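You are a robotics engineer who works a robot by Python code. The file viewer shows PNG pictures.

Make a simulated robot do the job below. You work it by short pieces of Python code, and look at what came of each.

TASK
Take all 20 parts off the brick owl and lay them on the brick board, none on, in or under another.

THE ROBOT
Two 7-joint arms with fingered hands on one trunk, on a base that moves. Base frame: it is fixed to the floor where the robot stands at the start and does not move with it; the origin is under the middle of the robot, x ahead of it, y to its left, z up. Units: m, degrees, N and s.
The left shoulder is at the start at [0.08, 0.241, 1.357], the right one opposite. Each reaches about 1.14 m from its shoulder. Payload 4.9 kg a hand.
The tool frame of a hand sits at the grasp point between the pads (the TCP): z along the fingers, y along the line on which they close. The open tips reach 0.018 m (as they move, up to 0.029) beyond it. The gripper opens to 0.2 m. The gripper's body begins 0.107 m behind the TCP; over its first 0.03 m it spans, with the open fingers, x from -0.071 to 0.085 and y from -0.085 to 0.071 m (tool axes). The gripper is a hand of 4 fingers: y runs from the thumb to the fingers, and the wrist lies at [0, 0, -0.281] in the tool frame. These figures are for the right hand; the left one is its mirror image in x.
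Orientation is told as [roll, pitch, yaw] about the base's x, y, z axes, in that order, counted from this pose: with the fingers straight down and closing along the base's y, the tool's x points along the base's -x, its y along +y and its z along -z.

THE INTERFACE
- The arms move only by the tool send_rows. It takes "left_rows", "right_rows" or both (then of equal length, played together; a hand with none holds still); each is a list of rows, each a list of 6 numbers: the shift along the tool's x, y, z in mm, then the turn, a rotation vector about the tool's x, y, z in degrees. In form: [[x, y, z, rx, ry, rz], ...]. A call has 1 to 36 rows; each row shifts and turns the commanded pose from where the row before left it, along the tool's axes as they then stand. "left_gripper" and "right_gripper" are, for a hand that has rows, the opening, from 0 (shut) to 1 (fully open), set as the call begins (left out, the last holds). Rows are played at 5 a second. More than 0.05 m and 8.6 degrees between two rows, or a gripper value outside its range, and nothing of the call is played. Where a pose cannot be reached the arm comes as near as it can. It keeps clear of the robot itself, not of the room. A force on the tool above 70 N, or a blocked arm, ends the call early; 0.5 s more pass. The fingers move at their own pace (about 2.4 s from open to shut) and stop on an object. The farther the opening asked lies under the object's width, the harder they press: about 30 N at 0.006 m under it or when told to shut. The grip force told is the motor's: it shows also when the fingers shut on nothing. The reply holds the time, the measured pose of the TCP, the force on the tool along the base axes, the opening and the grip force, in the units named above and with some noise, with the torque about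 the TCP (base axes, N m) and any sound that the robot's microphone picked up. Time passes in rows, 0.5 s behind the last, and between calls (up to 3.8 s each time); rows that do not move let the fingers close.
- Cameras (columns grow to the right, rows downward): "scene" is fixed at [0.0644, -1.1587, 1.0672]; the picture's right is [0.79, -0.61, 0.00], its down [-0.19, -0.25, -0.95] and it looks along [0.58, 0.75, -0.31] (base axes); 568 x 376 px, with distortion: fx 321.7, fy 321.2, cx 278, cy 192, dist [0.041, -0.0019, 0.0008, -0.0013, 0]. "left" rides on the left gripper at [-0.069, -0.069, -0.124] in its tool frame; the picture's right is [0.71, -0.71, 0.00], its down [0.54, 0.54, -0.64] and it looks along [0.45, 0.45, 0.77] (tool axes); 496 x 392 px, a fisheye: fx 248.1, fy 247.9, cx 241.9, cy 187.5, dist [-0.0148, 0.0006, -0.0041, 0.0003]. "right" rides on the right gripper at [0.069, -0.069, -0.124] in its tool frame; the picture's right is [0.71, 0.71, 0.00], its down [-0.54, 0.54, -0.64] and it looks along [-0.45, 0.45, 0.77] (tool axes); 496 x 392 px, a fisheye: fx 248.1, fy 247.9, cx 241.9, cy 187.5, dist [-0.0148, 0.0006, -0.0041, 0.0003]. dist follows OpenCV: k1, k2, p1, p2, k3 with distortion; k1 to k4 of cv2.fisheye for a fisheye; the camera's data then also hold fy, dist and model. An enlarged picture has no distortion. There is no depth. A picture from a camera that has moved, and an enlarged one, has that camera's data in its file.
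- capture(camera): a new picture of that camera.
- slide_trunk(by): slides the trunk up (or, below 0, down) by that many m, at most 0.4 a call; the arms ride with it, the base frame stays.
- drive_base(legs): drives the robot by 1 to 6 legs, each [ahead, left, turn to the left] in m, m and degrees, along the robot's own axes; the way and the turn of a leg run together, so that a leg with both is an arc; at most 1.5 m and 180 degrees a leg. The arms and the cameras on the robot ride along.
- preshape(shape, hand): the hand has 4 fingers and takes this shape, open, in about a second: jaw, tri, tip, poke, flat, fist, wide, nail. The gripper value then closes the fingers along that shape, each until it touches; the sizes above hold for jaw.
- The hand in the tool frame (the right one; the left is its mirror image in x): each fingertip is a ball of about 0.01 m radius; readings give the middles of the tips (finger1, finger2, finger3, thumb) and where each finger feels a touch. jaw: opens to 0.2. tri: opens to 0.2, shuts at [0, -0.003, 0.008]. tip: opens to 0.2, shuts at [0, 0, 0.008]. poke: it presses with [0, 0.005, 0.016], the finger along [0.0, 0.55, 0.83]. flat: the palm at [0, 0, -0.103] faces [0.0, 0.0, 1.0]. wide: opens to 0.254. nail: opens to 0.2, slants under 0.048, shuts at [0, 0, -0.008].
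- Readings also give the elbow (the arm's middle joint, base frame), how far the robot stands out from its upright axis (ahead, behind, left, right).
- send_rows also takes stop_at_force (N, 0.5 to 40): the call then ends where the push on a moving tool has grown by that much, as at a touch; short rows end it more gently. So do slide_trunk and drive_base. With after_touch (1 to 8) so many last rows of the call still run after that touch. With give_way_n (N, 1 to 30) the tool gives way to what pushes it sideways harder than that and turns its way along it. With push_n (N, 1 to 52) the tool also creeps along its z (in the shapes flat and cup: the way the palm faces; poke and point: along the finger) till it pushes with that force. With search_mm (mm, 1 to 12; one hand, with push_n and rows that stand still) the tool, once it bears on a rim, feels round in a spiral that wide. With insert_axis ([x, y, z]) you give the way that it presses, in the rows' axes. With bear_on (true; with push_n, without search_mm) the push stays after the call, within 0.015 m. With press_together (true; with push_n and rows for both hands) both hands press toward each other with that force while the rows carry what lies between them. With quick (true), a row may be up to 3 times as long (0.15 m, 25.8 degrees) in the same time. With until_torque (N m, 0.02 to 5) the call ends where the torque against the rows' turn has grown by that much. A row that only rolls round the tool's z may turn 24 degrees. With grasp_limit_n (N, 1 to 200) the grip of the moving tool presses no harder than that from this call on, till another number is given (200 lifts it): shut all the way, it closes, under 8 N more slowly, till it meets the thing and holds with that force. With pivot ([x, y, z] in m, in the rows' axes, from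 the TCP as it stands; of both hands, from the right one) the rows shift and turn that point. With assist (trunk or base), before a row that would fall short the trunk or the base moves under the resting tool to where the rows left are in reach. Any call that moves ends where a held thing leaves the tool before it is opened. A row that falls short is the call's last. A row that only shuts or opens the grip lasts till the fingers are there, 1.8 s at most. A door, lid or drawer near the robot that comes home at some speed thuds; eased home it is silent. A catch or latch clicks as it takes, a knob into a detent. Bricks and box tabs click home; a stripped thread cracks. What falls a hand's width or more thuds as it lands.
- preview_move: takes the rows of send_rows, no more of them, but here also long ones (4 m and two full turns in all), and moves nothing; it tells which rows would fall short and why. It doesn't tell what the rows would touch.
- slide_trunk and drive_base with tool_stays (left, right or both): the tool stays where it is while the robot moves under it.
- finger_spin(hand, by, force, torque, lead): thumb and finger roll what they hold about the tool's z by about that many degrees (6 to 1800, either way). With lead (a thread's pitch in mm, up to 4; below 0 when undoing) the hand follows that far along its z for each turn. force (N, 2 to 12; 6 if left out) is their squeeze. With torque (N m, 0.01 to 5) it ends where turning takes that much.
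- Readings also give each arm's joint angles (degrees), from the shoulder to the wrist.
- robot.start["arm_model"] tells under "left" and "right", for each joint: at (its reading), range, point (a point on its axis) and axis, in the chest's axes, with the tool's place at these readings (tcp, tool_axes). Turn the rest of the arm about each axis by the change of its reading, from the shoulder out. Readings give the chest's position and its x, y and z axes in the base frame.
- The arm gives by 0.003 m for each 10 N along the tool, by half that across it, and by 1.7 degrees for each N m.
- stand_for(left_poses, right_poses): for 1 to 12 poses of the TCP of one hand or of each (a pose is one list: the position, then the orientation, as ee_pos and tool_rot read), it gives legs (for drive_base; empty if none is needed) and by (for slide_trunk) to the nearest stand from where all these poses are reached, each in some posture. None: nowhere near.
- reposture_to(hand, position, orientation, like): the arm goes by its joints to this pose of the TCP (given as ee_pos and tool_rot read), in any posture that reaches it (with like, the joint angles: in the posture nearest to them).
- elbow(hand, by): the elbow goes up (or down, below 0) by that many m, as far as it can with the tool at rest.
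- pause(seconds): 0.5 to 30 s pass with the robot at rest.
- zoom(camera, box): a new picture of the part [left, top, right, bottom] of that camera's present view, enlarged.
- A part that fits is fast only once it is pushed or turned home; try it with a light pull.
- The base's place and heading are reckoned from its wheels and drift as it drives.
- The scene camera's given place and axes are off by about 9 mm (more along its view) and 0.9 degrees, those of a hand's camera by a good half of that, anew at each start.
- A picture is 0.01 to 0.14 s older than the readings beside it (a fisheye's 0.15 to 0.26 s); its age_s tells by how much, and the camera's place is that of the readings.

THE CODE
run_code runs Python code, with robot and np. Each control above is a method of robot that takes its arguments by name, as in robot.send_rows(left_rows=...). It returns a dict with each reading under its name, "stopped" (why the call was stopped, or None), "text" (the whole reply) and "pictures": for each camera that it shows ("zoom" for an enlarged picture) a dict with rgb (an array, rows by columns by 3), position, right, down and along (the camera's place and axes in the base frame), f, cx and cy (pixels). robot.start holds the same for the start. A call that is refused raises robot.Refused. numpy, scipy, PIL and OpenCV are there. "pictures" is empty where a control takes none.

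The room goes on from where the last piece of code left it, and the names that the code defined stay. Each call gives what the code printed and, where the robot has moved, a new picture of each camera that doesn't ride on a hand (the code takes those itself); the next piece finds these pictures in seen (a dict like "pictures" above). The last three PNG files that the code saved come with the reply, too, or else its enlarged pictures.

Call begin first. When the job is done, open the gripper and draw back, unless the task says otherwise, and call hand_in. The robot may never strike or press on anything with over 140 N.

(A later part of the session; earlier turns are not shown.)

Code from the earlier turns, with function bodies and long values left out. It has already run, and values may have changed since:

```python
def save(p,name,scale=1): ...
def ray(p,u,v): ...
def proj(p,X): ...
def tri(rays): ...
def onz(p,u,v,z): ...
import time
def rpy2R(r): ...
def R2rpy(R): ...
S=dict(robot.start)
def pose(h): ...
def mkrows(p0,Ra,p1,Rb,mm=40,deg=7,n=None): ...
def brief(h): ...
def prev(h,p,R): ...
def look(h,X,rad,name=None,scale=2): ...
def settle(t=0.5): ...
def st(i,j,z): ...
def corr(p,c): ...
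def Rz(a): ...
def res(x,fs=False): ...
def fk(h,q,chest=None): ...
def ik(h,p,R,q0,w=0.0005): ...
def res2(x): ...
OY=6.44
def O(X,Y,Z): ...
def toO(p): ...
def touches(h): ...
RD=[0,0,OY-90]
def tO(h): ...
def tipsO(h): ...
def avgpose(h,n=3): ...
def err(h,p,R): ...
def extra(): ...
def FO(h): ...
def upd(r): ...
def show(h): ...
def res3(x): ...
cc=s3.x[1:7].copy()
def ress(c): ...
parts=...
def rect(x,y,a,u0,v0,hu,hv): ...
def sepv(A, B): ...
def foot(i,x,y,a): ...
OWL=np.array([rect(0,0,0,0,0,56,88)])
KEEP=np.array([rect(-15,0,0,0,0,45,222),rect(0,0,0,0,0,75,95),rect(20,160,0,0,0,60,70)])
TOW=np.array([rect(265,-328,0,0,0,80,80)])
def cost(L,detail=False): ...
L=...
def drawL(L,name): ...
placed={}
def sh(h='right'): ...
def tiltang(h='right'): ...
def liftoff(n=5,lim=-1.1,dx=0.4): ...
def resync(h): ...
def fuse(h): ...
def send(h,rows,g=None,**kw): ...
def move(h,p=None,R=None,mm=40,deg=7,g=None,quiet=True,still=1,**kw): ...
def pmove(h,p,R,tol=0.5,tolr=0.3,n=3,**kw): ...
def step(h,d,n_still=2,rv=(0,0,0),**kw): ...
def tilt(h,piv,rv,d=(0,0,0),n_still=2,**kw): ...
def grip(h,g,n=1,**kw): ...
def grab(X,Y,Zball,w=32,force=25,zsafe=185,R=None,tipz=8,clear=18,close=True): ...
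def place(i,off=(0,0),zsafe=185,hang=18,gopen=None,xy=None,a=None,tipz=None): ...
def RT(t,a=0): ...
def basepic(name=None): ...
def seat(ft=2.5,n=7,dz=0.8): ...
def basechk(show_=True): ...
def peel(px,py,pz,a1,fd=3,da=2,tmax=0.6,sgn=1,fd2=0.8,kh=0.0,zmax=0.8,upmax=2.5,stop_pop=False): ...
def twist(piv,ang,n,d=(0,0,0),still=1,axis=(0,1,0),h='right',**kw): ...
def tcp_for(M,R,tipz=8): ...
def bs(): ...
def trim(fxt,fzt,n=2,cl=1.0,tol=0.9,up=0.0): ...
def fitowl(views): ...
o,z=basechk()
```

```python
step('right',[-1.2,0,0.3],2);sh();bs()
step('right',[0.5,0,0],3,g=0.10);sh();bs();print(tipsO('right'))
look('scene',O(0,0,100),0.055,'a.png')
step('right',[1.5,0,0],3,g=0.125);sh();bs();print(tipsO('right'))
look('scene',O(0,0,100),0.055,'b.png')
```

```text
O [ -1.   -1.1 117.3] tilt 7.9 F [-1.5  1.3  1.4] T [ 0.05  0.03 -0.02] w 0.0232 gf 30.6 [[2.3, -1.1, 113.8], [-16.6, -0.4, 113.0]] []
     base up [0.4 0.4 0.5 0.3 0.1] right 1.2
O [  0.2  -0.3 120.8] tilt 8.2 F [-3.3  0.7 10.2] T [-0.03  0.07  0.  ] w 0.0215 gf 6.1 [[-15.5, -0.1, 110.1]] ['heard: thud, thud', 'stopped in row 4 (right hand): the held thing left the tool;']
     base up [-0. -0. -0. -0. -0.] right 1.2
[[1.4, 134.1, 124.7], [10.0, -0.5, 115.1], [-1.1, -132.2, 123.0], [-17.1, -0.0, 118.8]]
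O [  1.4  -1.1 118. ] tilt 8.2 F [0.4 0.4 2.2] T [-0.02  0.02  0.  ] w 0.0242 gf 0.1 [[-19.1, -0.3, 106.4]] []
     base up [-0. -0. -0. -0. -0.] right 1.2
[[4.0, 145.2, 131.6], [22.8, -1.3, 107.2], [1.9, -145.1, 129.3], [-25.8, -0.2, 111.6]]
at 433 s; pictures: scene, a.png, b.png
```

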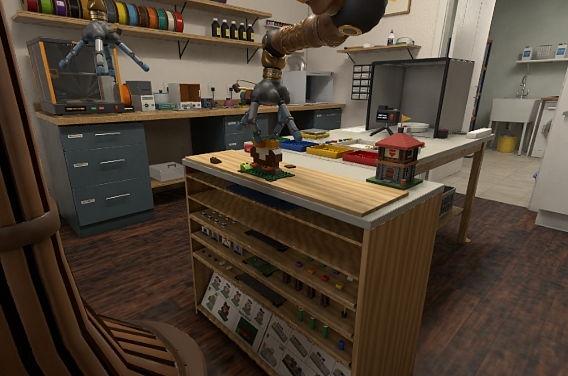

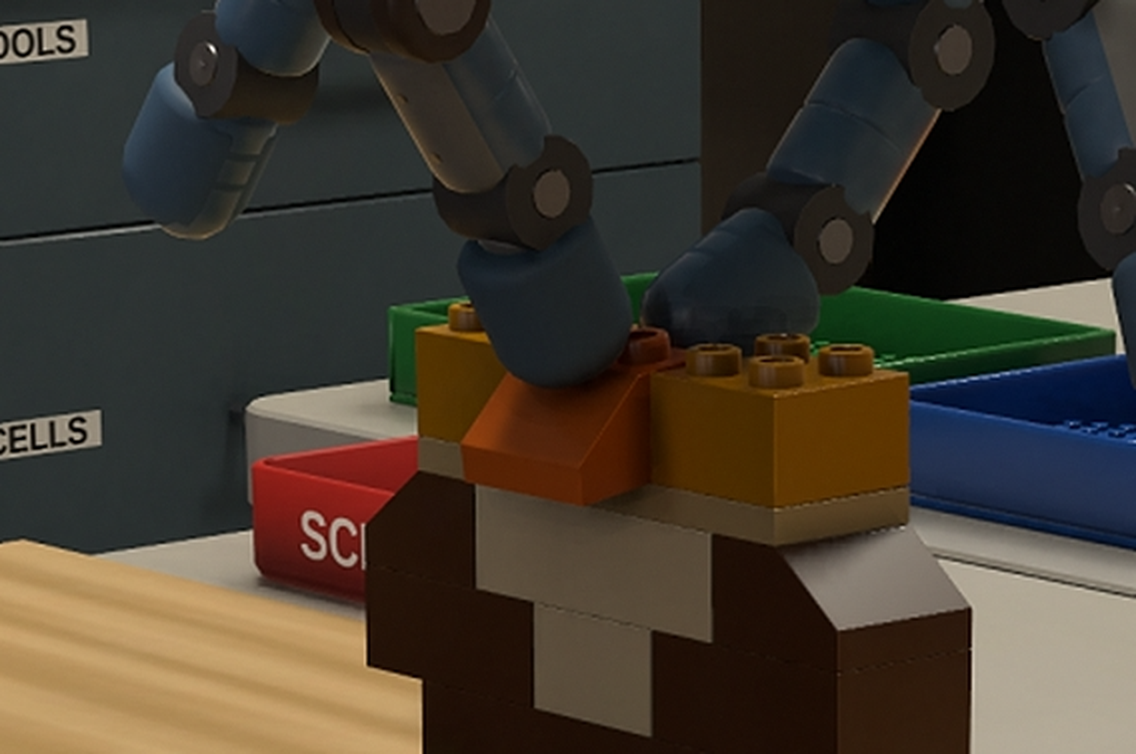

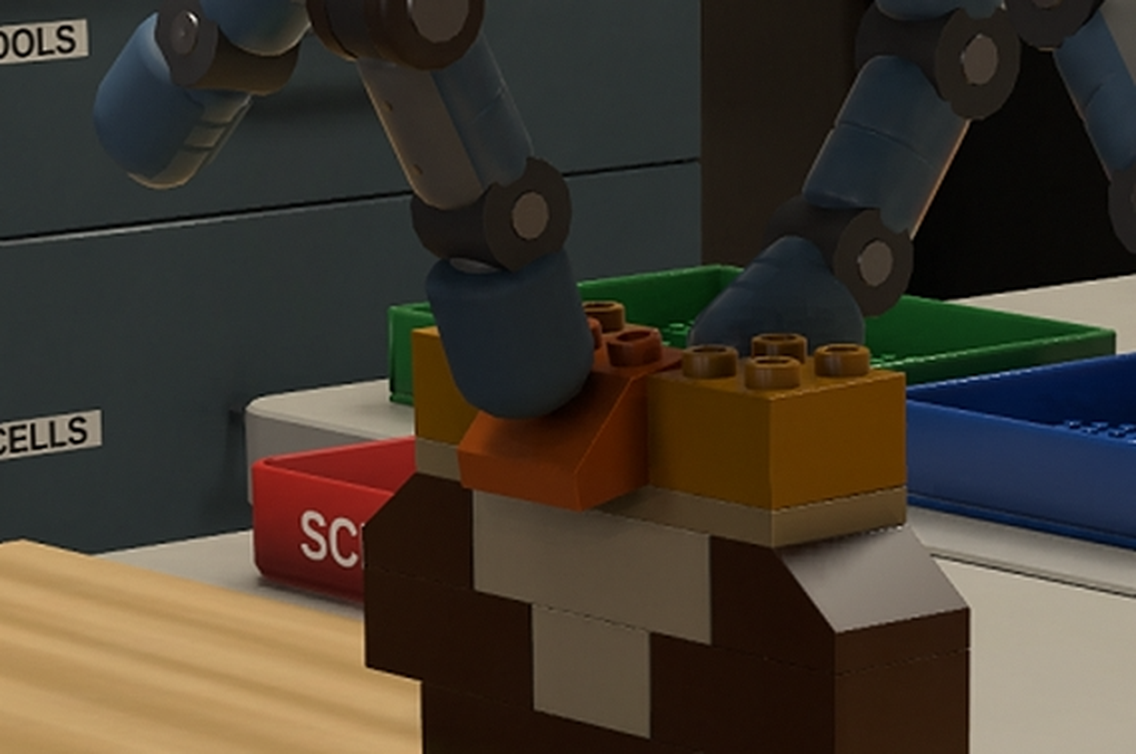

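```python
step('right',[0,0,2],1,g=0.25);grip('right',0.25,3)
move('right',O(0,0,150),None,mm=8);move('right',O(0,0,260),RD,g=0.6,still=4)
p=robot.capture(camera='right')['pictures']['right'];save(p,'a.png',2)
z=robot.zoom(camera='scene',box=[170,110,460,240])['pictures']['zoom'];save(z,'b.png',2)
z=robot.zoom(camera='scene',box=[0,170,330,376])['pictures']['zoom'];save(z,'c.png',2)
```

```text
at 437 s; pictures: scene, a.png, b.png, c.png
```

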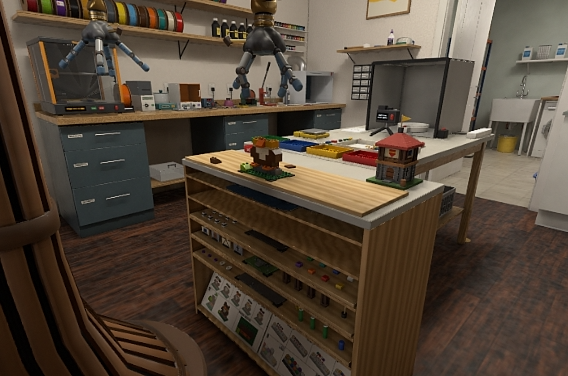

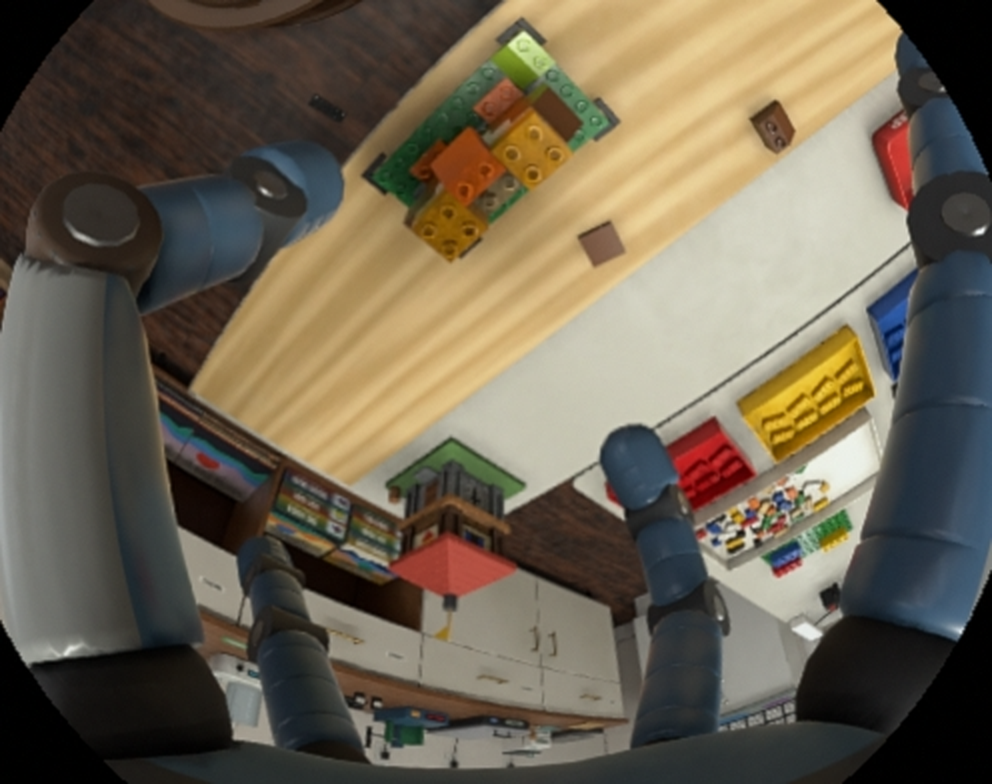

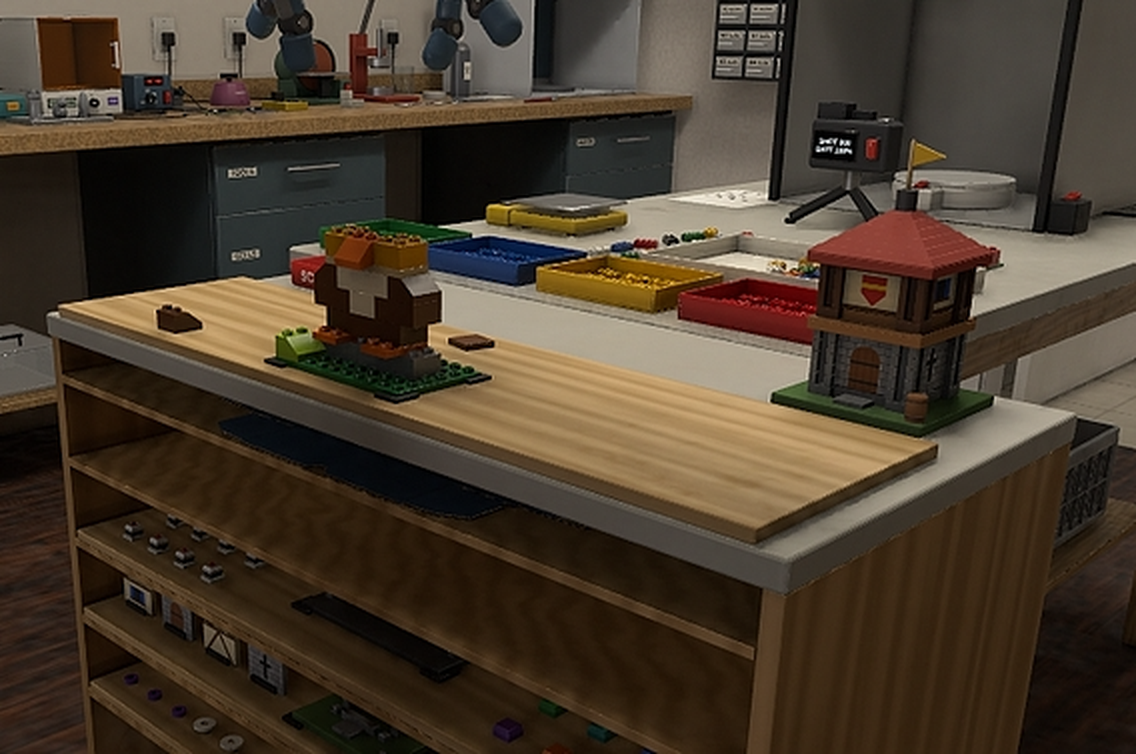

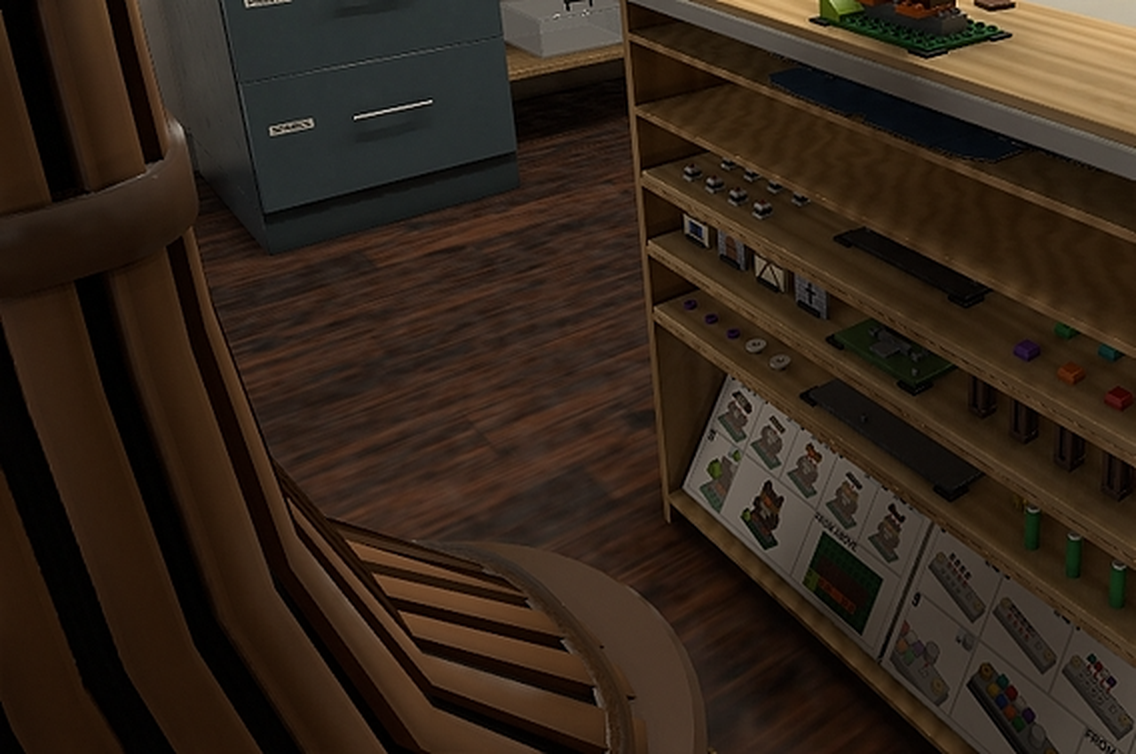

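```python
PF=onz(corr(p,cc),327/2,106/2,0.006);print(PF,toO(PF))
look('right',PF,0.08,'a.png');look('scene',O(0,0,95),0.055,'b.png');basechk()
```

```text
[ 0.4861 -0.6343  0.006 ] [-209.4061 -309.7943 -791.7   ]
base right mm [1.1 1.2 1.3 1.2 1.1] up mm [-0. -0. -0. -0. -0.]
at 437 s; pictures: a.png, b.png
```

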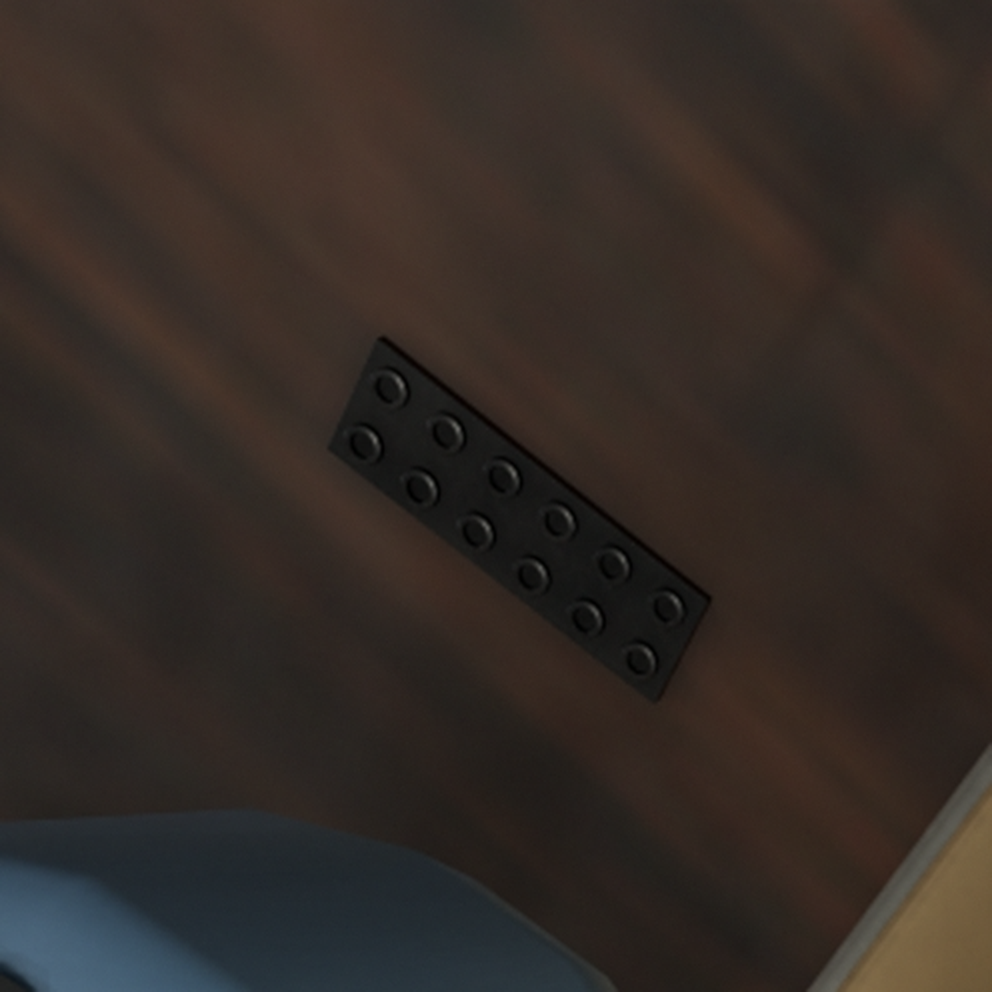

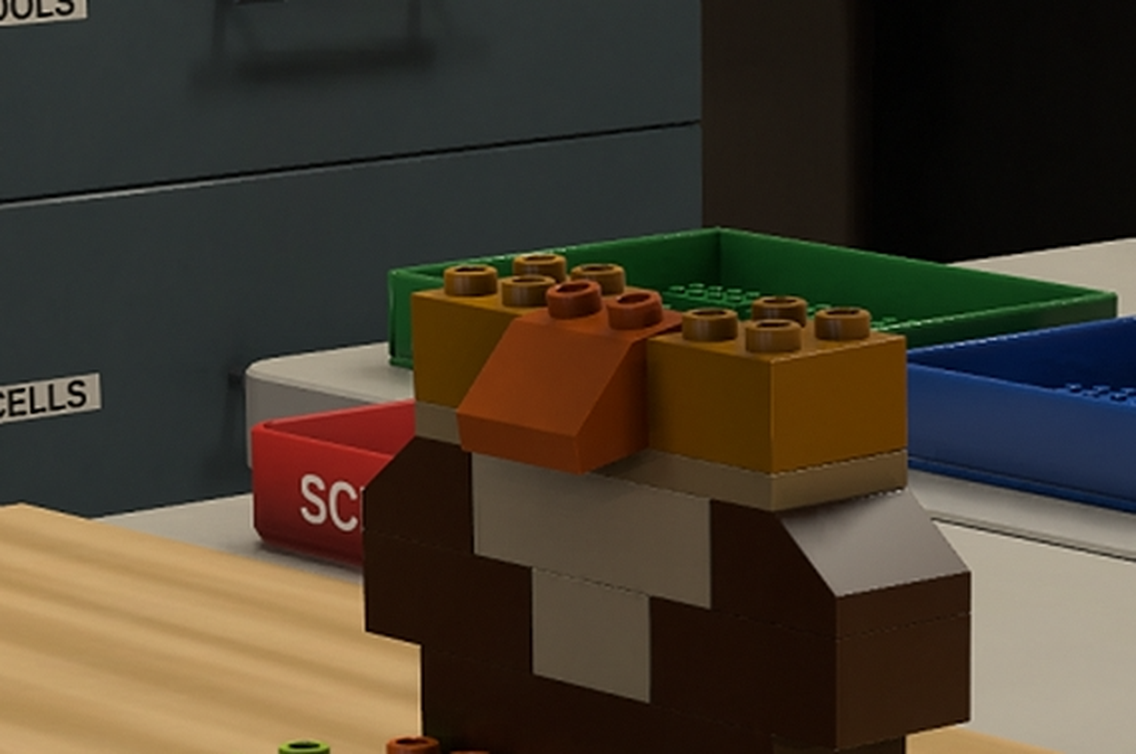

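```python
move('right',O(6,0,145),RD,g=0.03,still=8)
pmove('right',O(6,0,142),RD)
move('right',O(6,0,124),RD,mm=2,stop_at_force=2.0);sh()
for pn in (5,9):
    send('right',[[0]*6]*6,push_n=pn);sh()
    if any('click' in e for e in extra()): break
step('right',[0,0,8],2);settle();resync('right');move('right',O(6,0,160),None,mm=8)
look('scene',O(0,0,95),0.055,'a.png');basechk()
```

```text
O [  6.9  -1.  134.2] tilt -0.0 F [ 0.1 -0.7  0.7] T [ 0.01 -0.    0.  ] w 0.0062 gf 0.1 [[-6.6, -3.9, 114.8]] ['stopped in row 6 (right hand): the force on the tool changed']
O [  6.6   0.1 133.9] tilt -0.1 F [ 0.3 -0.6  3.9] T [-0.03  0.   -0.02] w 0.0056 gf 0.0 [[-6.7, 1.1, 114.5]] []
O [  7.8  -0.7 131.2] tilt 0.0 F [ 1.1 -0.4  7.4] T [0.01 0.09 0.01] w 0.0056 gf 0.0 [[-4.2, -0.2, 112.6]] ['heard: click']
base right mm [1.1 1.2 1.2 1.2 1.1] up mm [-0. -0. -0. -0. -0.]
at 448 s; pictures: scene, a.png
```

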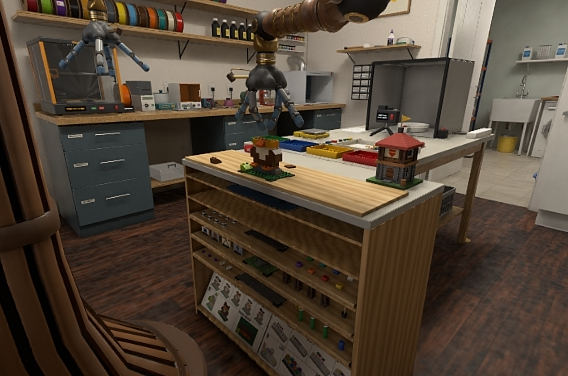

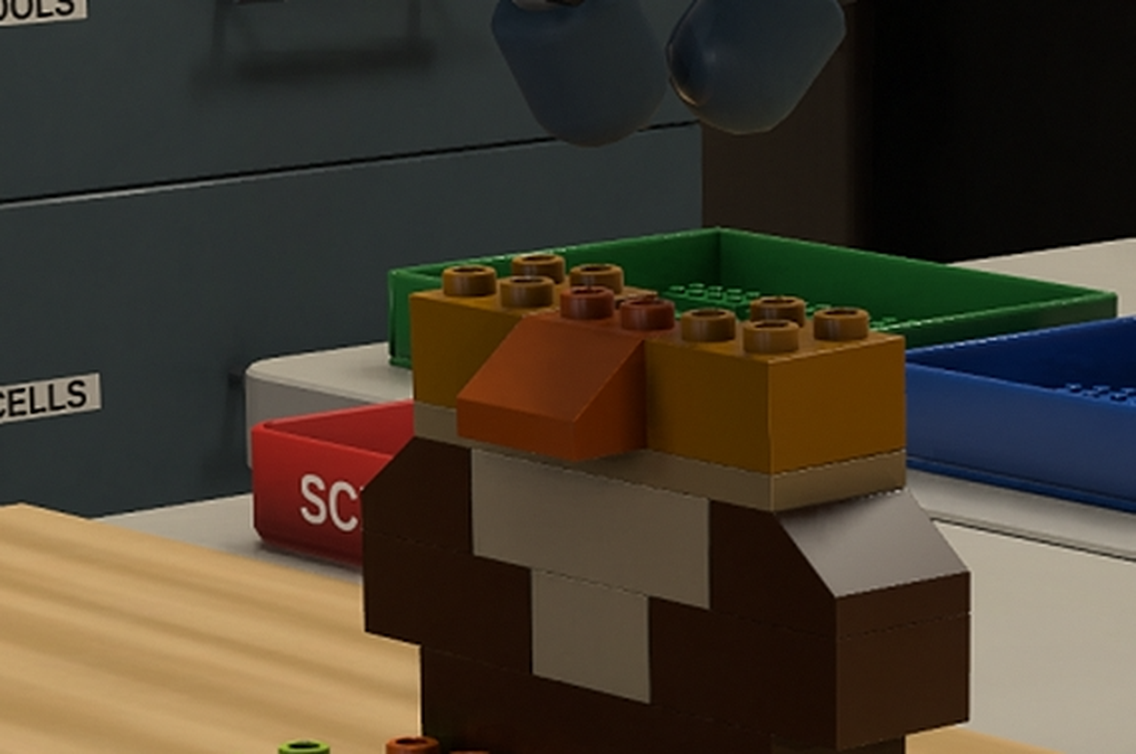

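```python
old={p[0]:L[i].copy() for i,p in enumerate(parts)};pd={p[0]:p for p in parts}
order=['earR','earL','tile','yelR','yelL','beak','tanP','shR','shL','tan4','brR','brL','tan2','br6','footR','footL','greyR','greyL','lime','black']
parts=[pd[n] for n in order];L=np.array([old[n] for n in order]);IDX={n:i for i,n in enumerate(order)}
def cost(L,detail=False,nfix=3):
    F=np.array([foot(i,*L[i]) for i in range(20)]);P=F[:,0]
    m=np.tril(np.ones((20,20)),-1);m[:nfix]=0
    D=sepv(F.reshape(-1,6),np.concatenate([P,OWL,TOW,KEEP])).reshape(20,4,-1)
    d0=D[:,0,:20];dh=D[:,1:,:20].min(1);do=D[nfix:,:,20];dt=D[nfix:,:,21];dk=D[nfix:19,0,22:]
    c=(m*np.maximum(0,20-d0)**2).sum()+(m*np.maximum(0,10-dh)**2).sum()
    c+=(np.maximum(0,10-do)**2).sum()+(np.maximum(0,-dk)**2).sum()+(np.maximum(0,25-dt)**2).sum()
    ex=np.abs(P[:,2])*P[:,4]+np.abs(P[:,3])*P[:,5];ey=np.abs(P[:,3])*P[:,4]+np.abs(P[:,2])*P[:,5]
    e=np.minimum.reduce([P[:,0]-ex+66,166-P[:,0]-ex,P[:,1]-ey+419,355-P[:,1]-ey])[nfix:]
    c+=(np.maximum(0,16-e)**2).sum()*2
    dtw=np.hypot(np.maximum(0,200-P[:,0]),np.maximum(0,np.abs(P[:,1]+328)-65));c+=(np.maximum(0,105-dtw)**2).sum()
    c+=0.02*np.abs(L[:,2]).sum()+0.02*np.maximum(0,L[:,1]-100).sum()
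    if detail: return np.round([d0[m>0].min(),dh[m>0].min(),do.min(),dk.min(),dt.min(),e.min(),dtw.min()],1)
    return c
def replan(L,nfix,secs=70,T0=120,seed=2):
    t0=time.time();rng=np.random.default_rng(seed);c=cost(L,nfix=nfix);best=(c,L)
    while time.time()-t0<secs:
        Tm=T0*(0.2/T0)**((time.time()-t0)/secs);M=L.copy();i=rng.integers(nfix,20);u=rng.random()
        if u<0.3: M[i]=[rng.uniform(-35,135),rng.uniform(-390,330),rng.choice([0,0,30,-30,60,90,45,15,-15,75])]
        elif u<0.4: j=rng.integers(nfix,20);M[[i,j]]=M[[j,i]]
        elif u<0.55: M[i,2]=np.clip(M[i,2]+rng.choice([-15,15]),-30,90)
        else: M[i,:2]+=rng.normal(0,6,2)
        c2=cost(M,nfix=nfix)
        if c2<c or rng.random()<np.exp((c-c2)/Tm):
            L,c=M,c2
            if c<best[0]: best=(c,L)
    print(best[0],cost(best[1],True,nfix));return best[1]
L=replan(L,3);drawL(L,'b.png')
def take(Y,zb,X=0.7,dz=13,a1=26,force=25,zsafe=165,fd=3,kh=6):
    grab(X,Y,zb+dz,force=force,zsafe=zsafe);seat(1.5);bs()
    tt=[x for x in tO('right') if x];px=(tt[0][0]+tt[1][0])/2+16 if len(tt)==2 else X+16
    px=0.5*px+0.5*(X+16)
    if not peel(px,Y,zb+0.2,a1,fd=fd,kh=kh): return False
    ok=liftoff();bs();return ok
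print(take(-33,89.6))
look('scene',O(0,0,70),0.1,'a.png')
```

```text
201.1245075556543 [ 14.4   4.9   5.1  -1.1  25.2  14.5 102.1]
O [  1.6 -33.5 109.9] tilt 0.1 F [-0.6  0.4 -0. ] T [-0.02  0.01  0.03] w 0.0285 gf 25.5 [[17.1, -33.5, 102.4], [-13.1, -33.1, 102.7]] []
O [  0.2 -33.6 110. ] tilt 0.1 F [-2.1  1.1  2.2] T [-0.01 -0.01 -0.05] w 0.0285 gf 24.9 [[16.7, -33.9, 102.7], [-14.5, -33.4, 103.6]] []
     base up [ 0.1  0.1  0.1  0.1 -0. ] right 1.3
O [  0.6 -34.5 109.9] tilt 1.8 F [-0.3 -0.2  0.9] T [ 0.01 -0.02 -0.02] w 0.0286 gf 25.0 [[16.5, -34.1, 102.4], [-14.2, -34.6, 103.8]] []
     base up [-0. -0. -0. -0. -0.] right 1.2
O [  1.3 -33.5 108.7] tilt 3.7 F [-0.6 -1.3  3.2] T [-0.03 -0.09  0.05] w 0.0292 gf 25.1 [[16.0, -33.8, 99.7], [-15.0, -34.3, 102.2]] []
     base up [-0. -0. -0. -0. -0.] right 1.2
O [  1.6 -33.6 109. ] tilt 5.7 F [0.6 0.1 1.2] T [ 0.04 -0.18  0.03] w 0.0289 gf 24.9 [[16.5, -33.2, 100.6], [-15.9, -33.3, 103.5]] []
     base up [-0. -0. -0. -0. -0.] right 1.2
O [  2.9 -32.9 110.1] tilt 7.6 F [1.6 0.8 1. ] T [-0.   -0.19  0.01] w 0.0288 gf 25.0 [[17.5, -32.6, 100.3], [-14.4, -33.3, 104.9]] ['heard: pop']
     base up [-0. -0. -0. -0. -0.] right 1.1
O [  3.4 -33.6 108.5] tilt 9.5 F [ 0.1 -0.9  2.8] T [-0.   -0.18  0.01] w 0.0292 gf 24.9 [[17.4, -33.6, 99.4], [-13.4, -32.7, 104.1]] []
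     base up [-0. -0. -0. -0. -0.] right 0.9
O [  3.8 -33.6 108.9] tilt 11.6 F [ 1.2 -0.3  3.3] T [-0.01 -0.24  0.02] w 0.0292 gf 24.7 [[18.1, -33.1, 99.0], [-13.3, -33.4, 104.6]] []
     base up [-0. -0. -0. -0. -0.] right 0.9
O [  4.4 -33.7 111.1] tilt 13.8 F [ 0.9 -1.5  4.2] T [-0.02 -0.12  0.01] w 0.0291 gf 25.0 [[17.5, -33.7, 99.9], [-11.1, -33.9, 108.3]] []
     base up [-0. -0. -0. -0. -0.] right 0.9
O [  5.3 -32.6 110.8] tilt 16.0 F [0.6 0.4 2.9] T [-0.02 -0.07 -0.02] w 0.029 gf 25.3 [[20.2, -32.7, 99.7], [-11.0, -32.9, 108.3]] []
     base up [-0. -0. -0. -0. -0.] right 0.9
O [  6.3 -34.  111. ] tilt 17.9 F [ 0.9 -0.6  1.5] T [-0.02 -0.1  -0.02] w 0.029 gf 25.0 [[19.7, -34.2, 98.7], [-10.7, -34.2, 109.3]] []
     base up [-0. -0. -0. -0. -0.] right 0.9
O [  6.9 -32.6 113.8] tilt 19.7 F [ 1.2 -0.   1.1] T [ 0.01 -0.08 -0.03] w 0.0288 gf 25.0 [[21.0, -33.6, 101.1], [-9.8, -32.5, 112.4]] []
     base up [-0. -0. -0. -0. -0.] right 0.9
O [  7.9 -32.6 113.3] tilt 21.9 F [-0.3  0.6  1.1] T [-0.01  0.03 -0.01] w 0.0287 gf 25.3 [[20.8, -32.0, 100.6], [-8.5, -32.0, 112.0]] []
     base up [-0. -0. -0. -0. -0.] right 0.8
O [  8.3 -33.7 114.3] tilt 23.9 F [0.4 0.6 0.1] T [ 0.03 -0.02 -0.01] w 0.0287 gf 25.3 [[20.6, -34.1, 99.2], [-7.8, -33.7, 114.2]] []
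     base up [-0. -0. -0. -0. -0.] right 0.8
O [  9.7 -33.6 114.3] tilt 25.8 F [ 0.1 -0.4  0.6] T [ 0.03 -0.04  0.  ] w 0.0287 gf 24.9 [[21.2, -33.1, 99.4], [-6.3, -33.7, 114.6]] []
     base up [-0. -0. -0. -0. -0.] right 0.8
lift [ 0.  -0.4  0.3] []
lift [-0.2  0.   0.2] []
lift [ 0.1 -0.  -0.3] []
lift [-0.1  0.1  0.3] []
lift [ 0.1 -0.4 -0.3] []
     base up [-0. -0. -0. -0. -0.] right 0.8
True
at 476 s; pictures: scene, b.png, a.png
```

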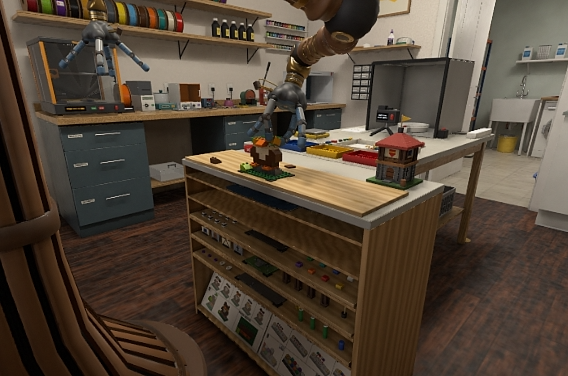

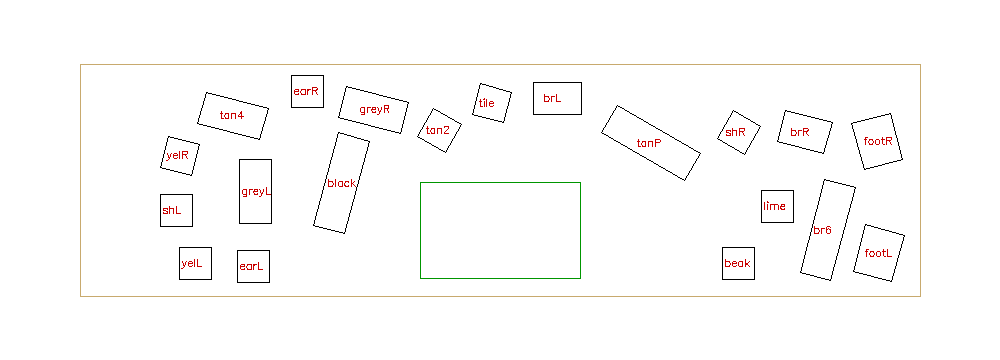

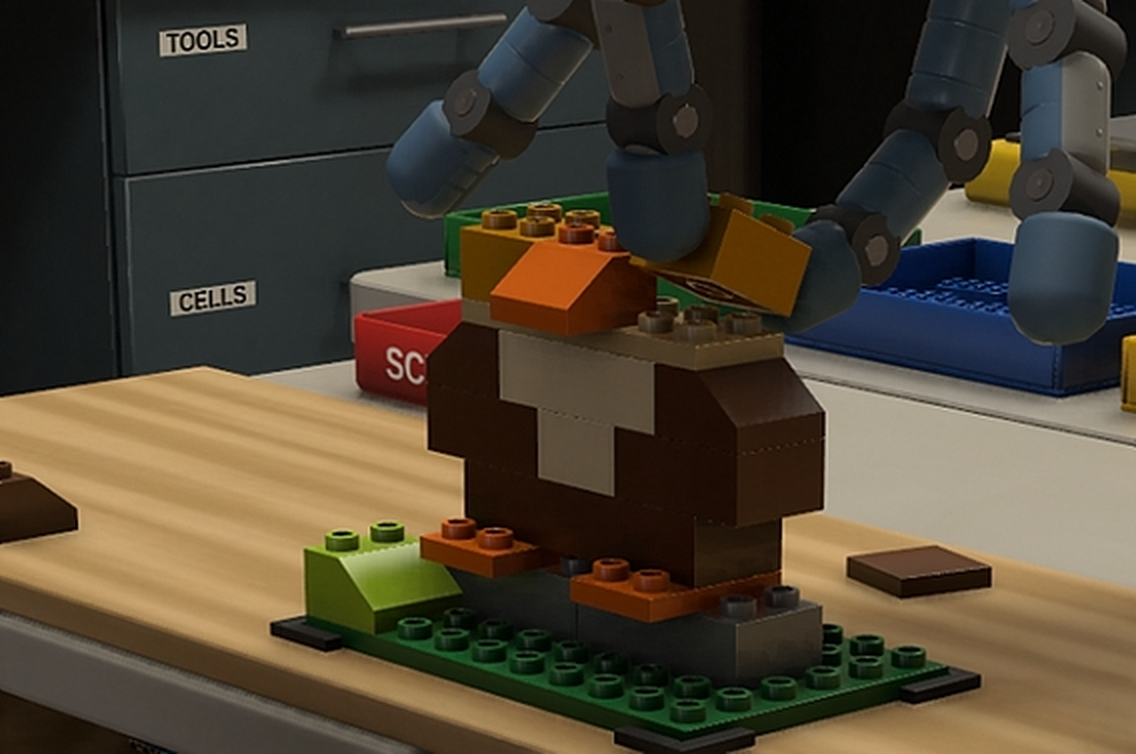

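```python
def peel(px,py,pz,a1,fd=3,da=2,tmax=0.6,sgn=1,fd2=0.8,kh=0.0,zmax=0.8,upmax=2.5,stop_pop=False,tlow=0.12):
    while sgn*tiltang()<a1-0.7:
        f,t=FO('right');ft=fd if (abs(t[1])>tlow or sgn*tiltang()<10) else fd2
        r=tilt('right',(px,py,pz),(0,sgn*da,0),d=(float(np.clip(0.3*(f[0]+t[1]*kh),-.6,.6)) if kh else 0,float(np.clip(0.2*f[1],-.4,.4)),float(np.clip((f[2]-ft)*0.3,-zmax,0.8))),n_still=3)
        o,_=basechk(False);f,t=FO('right');tt=[x for x in (tO('right') or []) if x]
        print('%5.1f'%tiltang(),'F',f,'Ty',t[1],'gf',S['right_grasp_force'],'tz',[x[2] for x in tt],'up %.1f'%o[:,1].max(),*extra())
        if r['stopped'] or abs(t[1])>tmax or S['right_grip_width']<0.02 or o[:,1].max()>upmax or S['right_grasp_force']<10: print('ABORT');return False
        if stop_pop and extra(): return False
    return True
def liftoff(n=5,lim=-1.1,dx=0.4):
    out=[]
    for i in range(n):
        step('right',[dx,0,1.0],3);f=FO('right')[0];o,_=basechk(False);out.append((float(f[2]),float(o[:,1].max().round(1))))
        if f[2]<lim or o[:,1].max()>0.8: print('lift drag',out);return False
    print('lift',out);return True
def put(n,off=(0,0),hang=20,zsafe=165,**kw):
    place(IDX[n],off,zsafe=zsafe,hang=hang,**kw);x,y,a=placed[n];return look('right',O(x,y,0),0.09,'c.png',1)
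step('right',[1,-3,4],1);put('yelR',(0,1))
print(take(33,89.6))
look('scene',O(0,0,70),0.1,'a.png')
```

```text
O [ 74.  319.4  13.6] tilt 0.3 F [-1.2  0.5  1.1] T [0.01 0.04 0.01] w 0.0286 gf 24.7 [[90.2, 315.3, 6.2], [59.7, 322.8, 6.2]] ['stopped in row 7 (right hand): the force on the tool changed']
0.0443 []
O [  0.7  33.  109.7] tilt 0.0 F [ 0.2 -0.5  0.3] T [-0.01 -0.02 -0.01] w 0.0287 gf 25.2 [[16.8, 32.3, 102.8], [-15.7, 32.3, 102.8]] []
O [  1.3  33.7 110.3] tilt 0.0 F [0.4 0.2 1.9] T [-0.01 -0.02  0.01] w 0.029 gf 25.1 [[17.1, 33.0, 104.0], [-15.0, 33.7, 103.7]] []
     base up [-0.1 -0.  -0.  -0.  -0. ] right 0.5
  1.7 F [0.2 0.  0.6] Ty -0.04 gf 24.8 tz [103.5, 103.3] up -0.0
  3.7 F [ 0.1 -0.4  1. ] Ty -0.11 gf 25.1 tz [101.4, 103.0] up 0.5
  5.7 F [-0.4  1.4  2. ] Ty -0.12 gf 24.6 tz [100.5, 104.0] up 0.4 heard: pop
  7.5 F [-0.1  1.7  2.8] Ty -0.16 gf 25.1 tz [100.3, 104.8] up 0.1
  9.7 F [ 0.1 -0.1  1.9] Ty -0.21 gf 25.6 tz [100.4, 106.2] up -0.0
 11.6 F [1.  0.2 3.3] Ty -0.1 gf 24.9 tz [100.6, 107.5] up -0.0
 13.7 F [ 0.7 -0.8  2.4] Ty -0.06 gf 25.1 tz [101.5, 109.4] up -0.0
 15.8 F [ 1.7 -0.3  1.4] Ty -0.12 gf 24.9 tz [99.4, 108.9] up -0.0
 17.8 F [-0.8 -0.2  1.4] Ty -0.04 gf 25.4 tz [100.7, 110.7] up -0.1
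 19.9 F [0.9 0.2 1. ] Ty -0.1 gf 24.7 tz [100.0, 111.1] up -0.1
 21.9 F [ 0.1 -0.   0.5] Ty -0.06 gf 25.0 tz [101.5, 112.2] up -0.1
 24.0 F [ 0.6 -0.4  1.7] Ty -0.06 gf 25.0 tz [99.7, 112.7] up -0.1
 26.1 F [0.8 0.  0.7] Ty 0.01 gf 24.5 tz [101.1, 115.4] up -0.1
lift [(0.2, -0.1), (0.0, -0.1), (-0.0, -0.1), (-0.3, -0.1), (-0.2, -0.1)]
     base up [-0.1 -0.1 -0.1 -0.1 -0.1] right 0.1
True
at 519 s; pictures: scene, c.png, a.png
```

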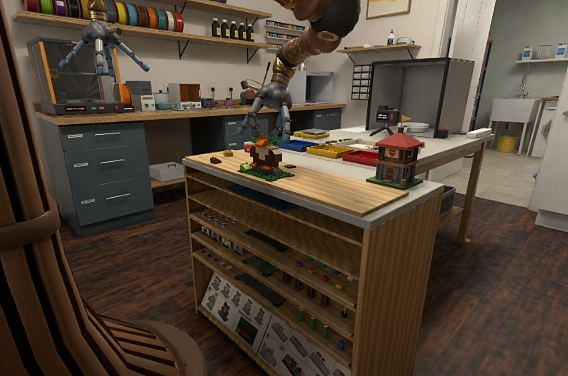

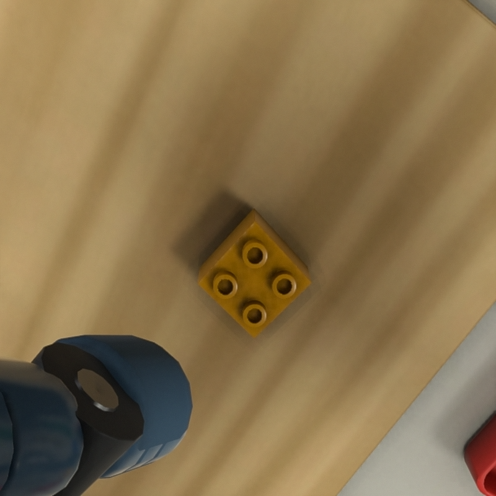

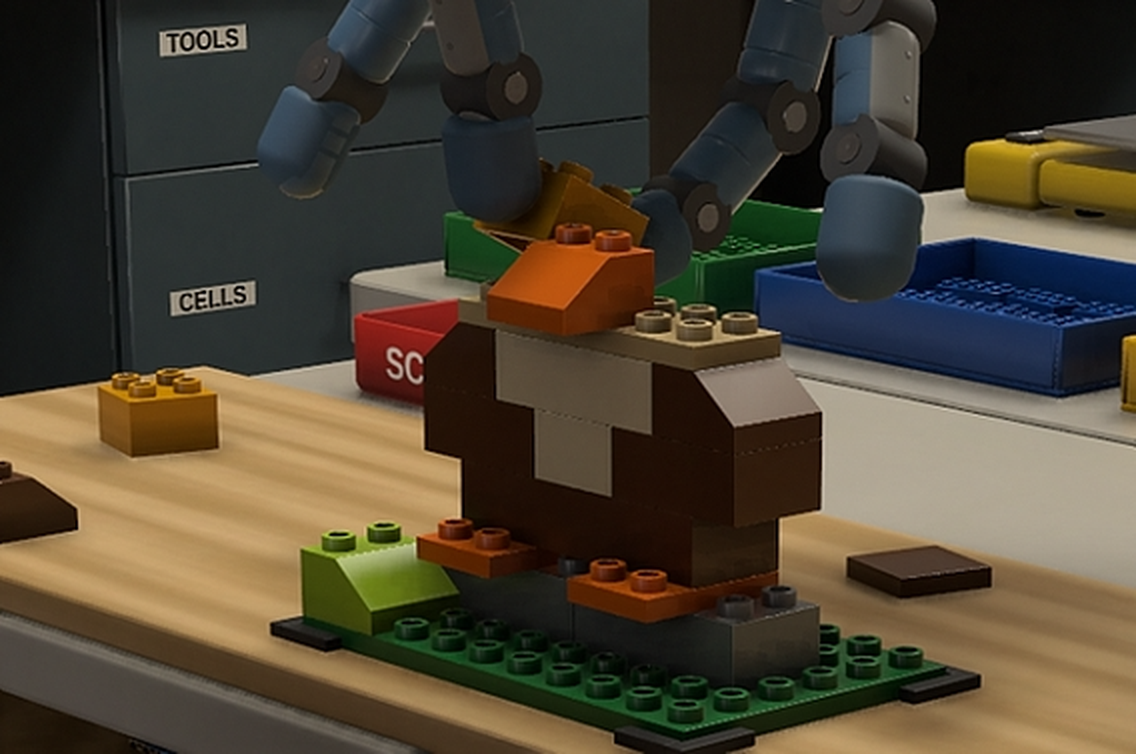

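```python
step('right',[1,3,4],1);put('yelL',(0,-1))
def peelu(u,piv,a1,fd=2,da=2,tmax=0.5,fd2=0.8,kh=0,zmax=0.6,upmax=2.0,tlow=0.07,zup=1.0,chk=True):
    u=np.array([u[0],u[1],0.]);ax=np.cross([0,0,1.],u)
    def ang():
        z=Rz(OY).T@pose('right')[1][:,2];return float(np.degrees(np.arctan2(-z@u,-z[2])))
    while ang()<a1-0.7:
        f,t=FO('right');tq=t@ax;ft=fd if (abs(tq)>tlow or ang()<10) else fd2
        d=u*float(np.clip(0.3*(f@u+tq*kh),-.6,.6))+ax*float(np.clip(0.2*(f@ax),-.4,.4))+np.array([0,0,np.clip((f[2]-ft)*0.3,-zmax,zup)])
        r=tilt('right',piv,ax*da,d=d,n_still=3)
        up=basechk(False)[0][:,1].max() if chk else 0;f,t=FO('right');tt=[x for x in (tO('right') or []) if x]
        print('%5.1f'%ang(),'F',f,'Tq %.2f'%(t@ax),'gf',S['right_grasp_force'],'tz',[x[2] for x in tt],'up %.1f'%up,*extra())
        if r['stopped'] or abs(t@ax)>tmax or S['right_grip_width']<0.02 or up>upmax or S['right_grasp_force']<10: print('ABORT');return False
    return True
grab(-9.5,0,105.3,R=[0,0,OY],zsafe=165,force=22,clear=14);seat(1.2);bs()
ok=peelu((0,1),(-9,16,89.8),18)
look('scene',O(0,0,80),0.08,'a.png');look('right',O(-10,0,100),0.05,'b.png')
```

```text
O [-33.7 305.9  12.9] tilt 0.0 F [ 0.8 -0.5  0.2] T [-0.03  0.02  0.01] w 0.0281 gf 25.2 [[-17.5, 306.3, 5.3], [-49.3, 306.1, 6.2]] ['stopped in row 6 (right hand): the force on the tool changed']
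0.0483 []
O [ -8.6  -1.7 113.5] tilt 0.2 F [-0.2  0.9  0.1] T [ 0.01 -0.01  0.  ] w 0.032 gf 16.9 [[-7.7, 14.2, 106.3], [-8.4, -17.1, 106.7]] []
Traceback (most recent call last):
  File "code75", line 15, in <module>
    grab(-9.5,0,105.3,R=[0,0,OY],zsafe=165,force=22,clear=14);seat(1.2);bs()
    ~~~~^^^^^^^^^^^^^^^^^^^^^^^^^^^^^^^^^^^^^^^^^^^^^^^^^^^^^
  File "code41", line 57, in grab
    assert abs(S['right_grip_width']*1000-(w-4.5))<4,'width'
           ^^^^^^^^^^^^^^^^^^^^^^^^^^^^^^^^^^^^^^^^^
AssertionError: width
at 542 s; pictures: scene, c.png
```

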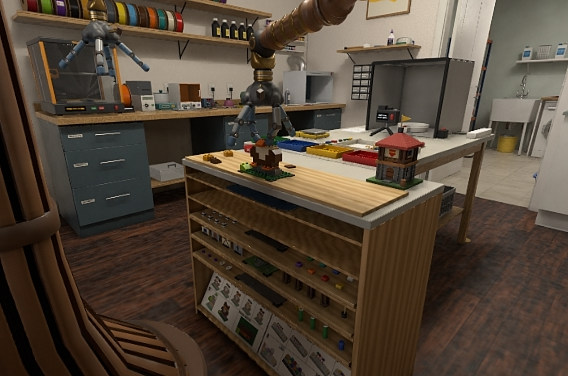

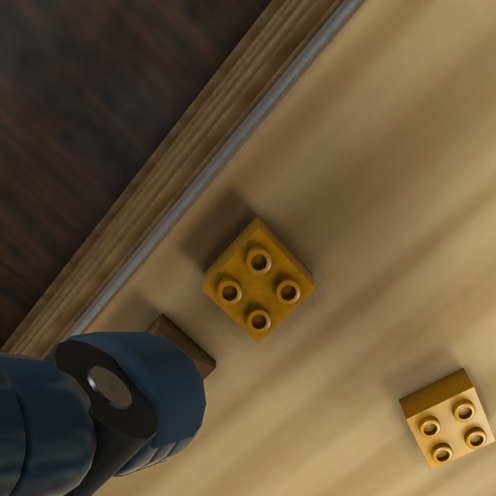

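```python
step('right',[0,0,0],3);sh();bs();print(tipsO('right'))
look('scene',O(0,0,90),0.06,'a.png');look('right',O(-10,0,100),0.05,'b.png')
```

```text
O [ -8.6  -1.8 113.4] tilt 0.2 F [-0.3  0.3  0. ] T [-0.04  0.   -0.02] w 0.0319 gf 22.3 [[-8.7, 15.3, 107.4], [-8.6, -16.5, 106.0]] []
     base up [ 0.1 -0.  -0.1 -0.1 -0.1] right 0.4
[[-126.8, -1.9, 108.2], [-8.6, 21.5, 108.0], [111.1, -2.0, 108.4], [-8.9, -23.1, 106.6]]
at 543 s; pictures: scene, a.png, b.png
```

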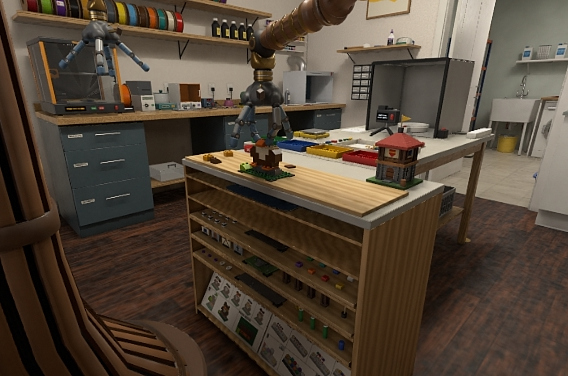

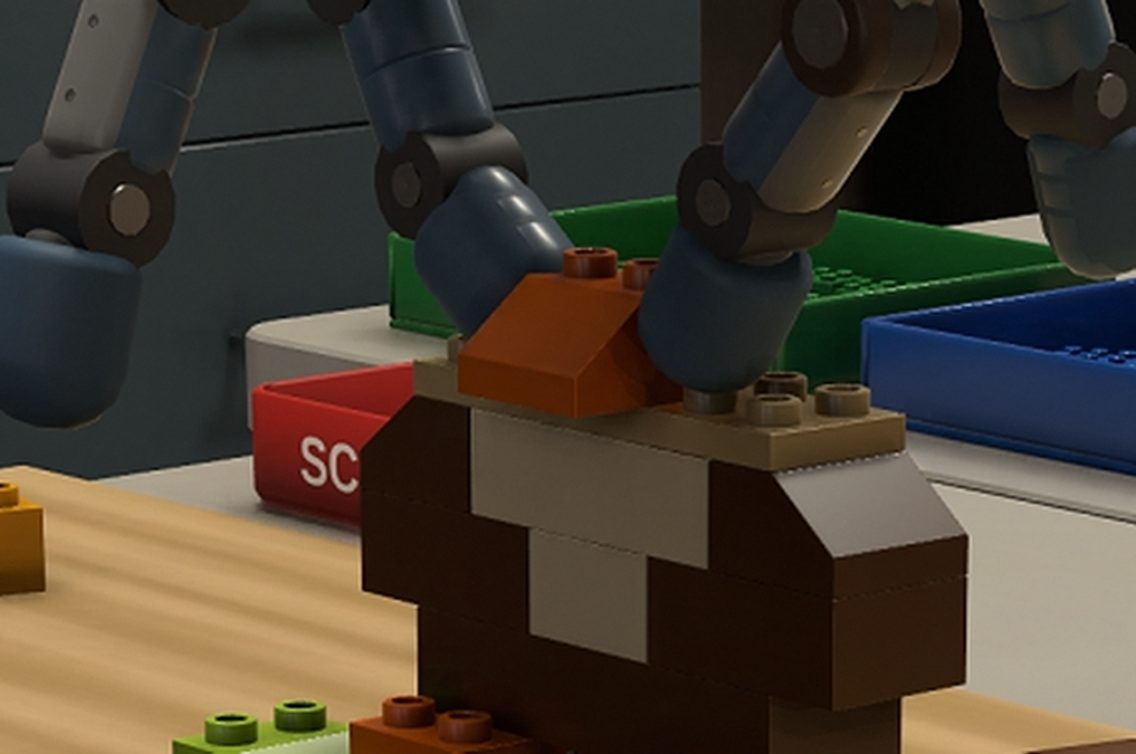

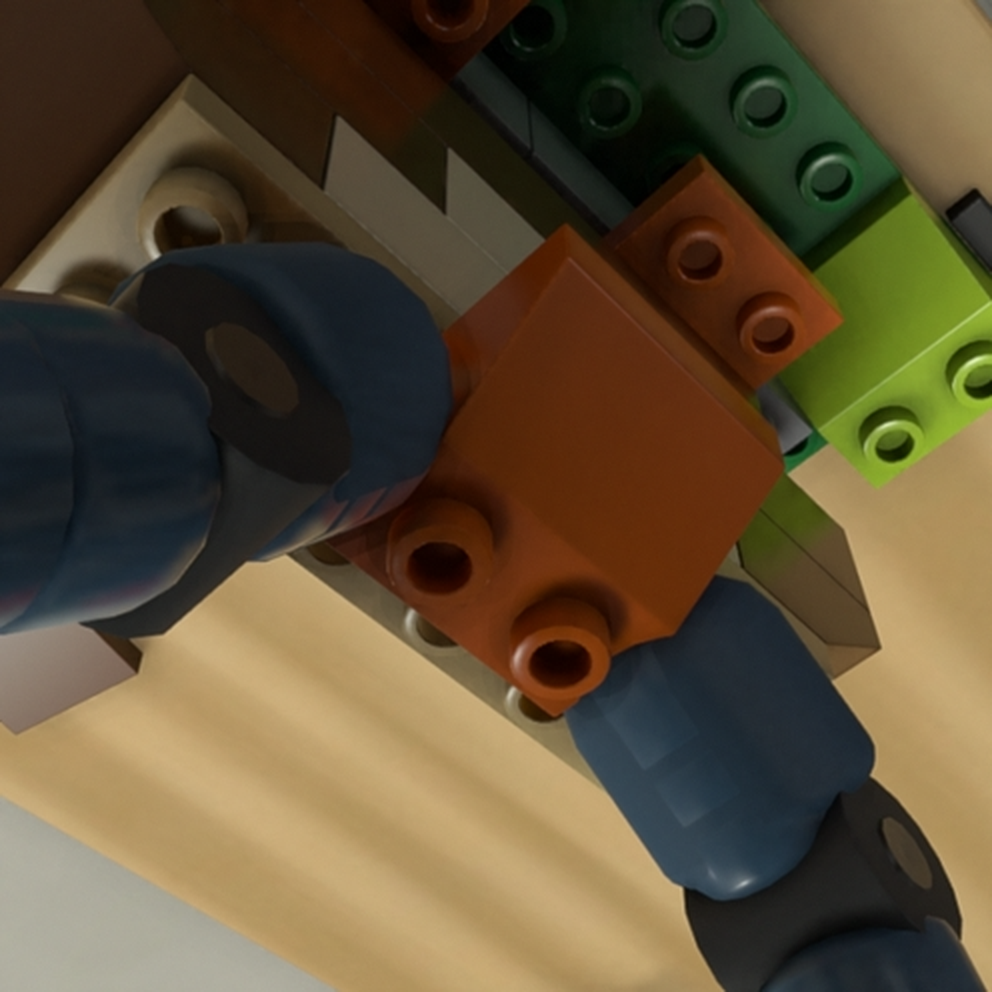

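```python
seat(1.0,n=3,dz=0.6);bs()
ok=peelu((0,1),(-9,15.5,89.8),20)
look('scene',O(0,0,80),0.08,'a.png');look('right',O(-10,0,100),0.05,'b.png')
```

```text
O [ -9.   -1.1 113.3] tilt 0.2 F [0.7 1.5 1.9] T [-0.03  0.01 -0.02] w 0.0319 gf 22.4 [[-8.5, 16.1, 106.0], [-9.0, -16.3, 105.9]] []
     base up [-0.1 -0.3 -0.3 -0.1 -0.1] right 0.2
  2.2 F [ 0.5 -0.6  0.2] Tq -0.02 gf 21.6 tz [105.7, 106.5] up -0.1
  4.0 F [-0.8 -0.5  0.3] Tq -0.06 gf 21.9 tz [105.2, 107.2] up -0.1
  6.1 F [ 0.3 -0.2  0.3] Tq -0.05 gf 22.3 tz [106.0, 108.7] up 0.3 heard: pop
  8.1 F [-0.6 -1.2  1.2] Tq -0.06 gf 21.9 tz [103.7, 108.9] up -0.1
 10.0 F [ 0.2 -0.1  2.8] Tq -0.11 gf 22.4 tz [103.4, 110.1] up -0.1
 12.0 F [-0.2  0.6  2.4] Tq -0.07 gf 21.9 tz [102.9, 110.9] up -0.1
 14.2 F [ 0.1 -0.8  3.1] Tq -0.07 gf 21.8 tz [103.6, 113.8] up -0.1
 16.1 F [-0.2 -0.5  2.5] Tq -0.05 gf 22.0 tz [102.5, 113.3] up -0.1
 18.1 F [0.7 0.5 3.2] Tq -0.08 gf 21.8 tz [104.7, 115.4] up -0.1
 20.2 F [-0.1  0.1  2.6] Tq -0.03 gf 22.2 tz [104.9, 117.7] up -0.1
at 554 s; pictures: scene, a.png, b.png
```

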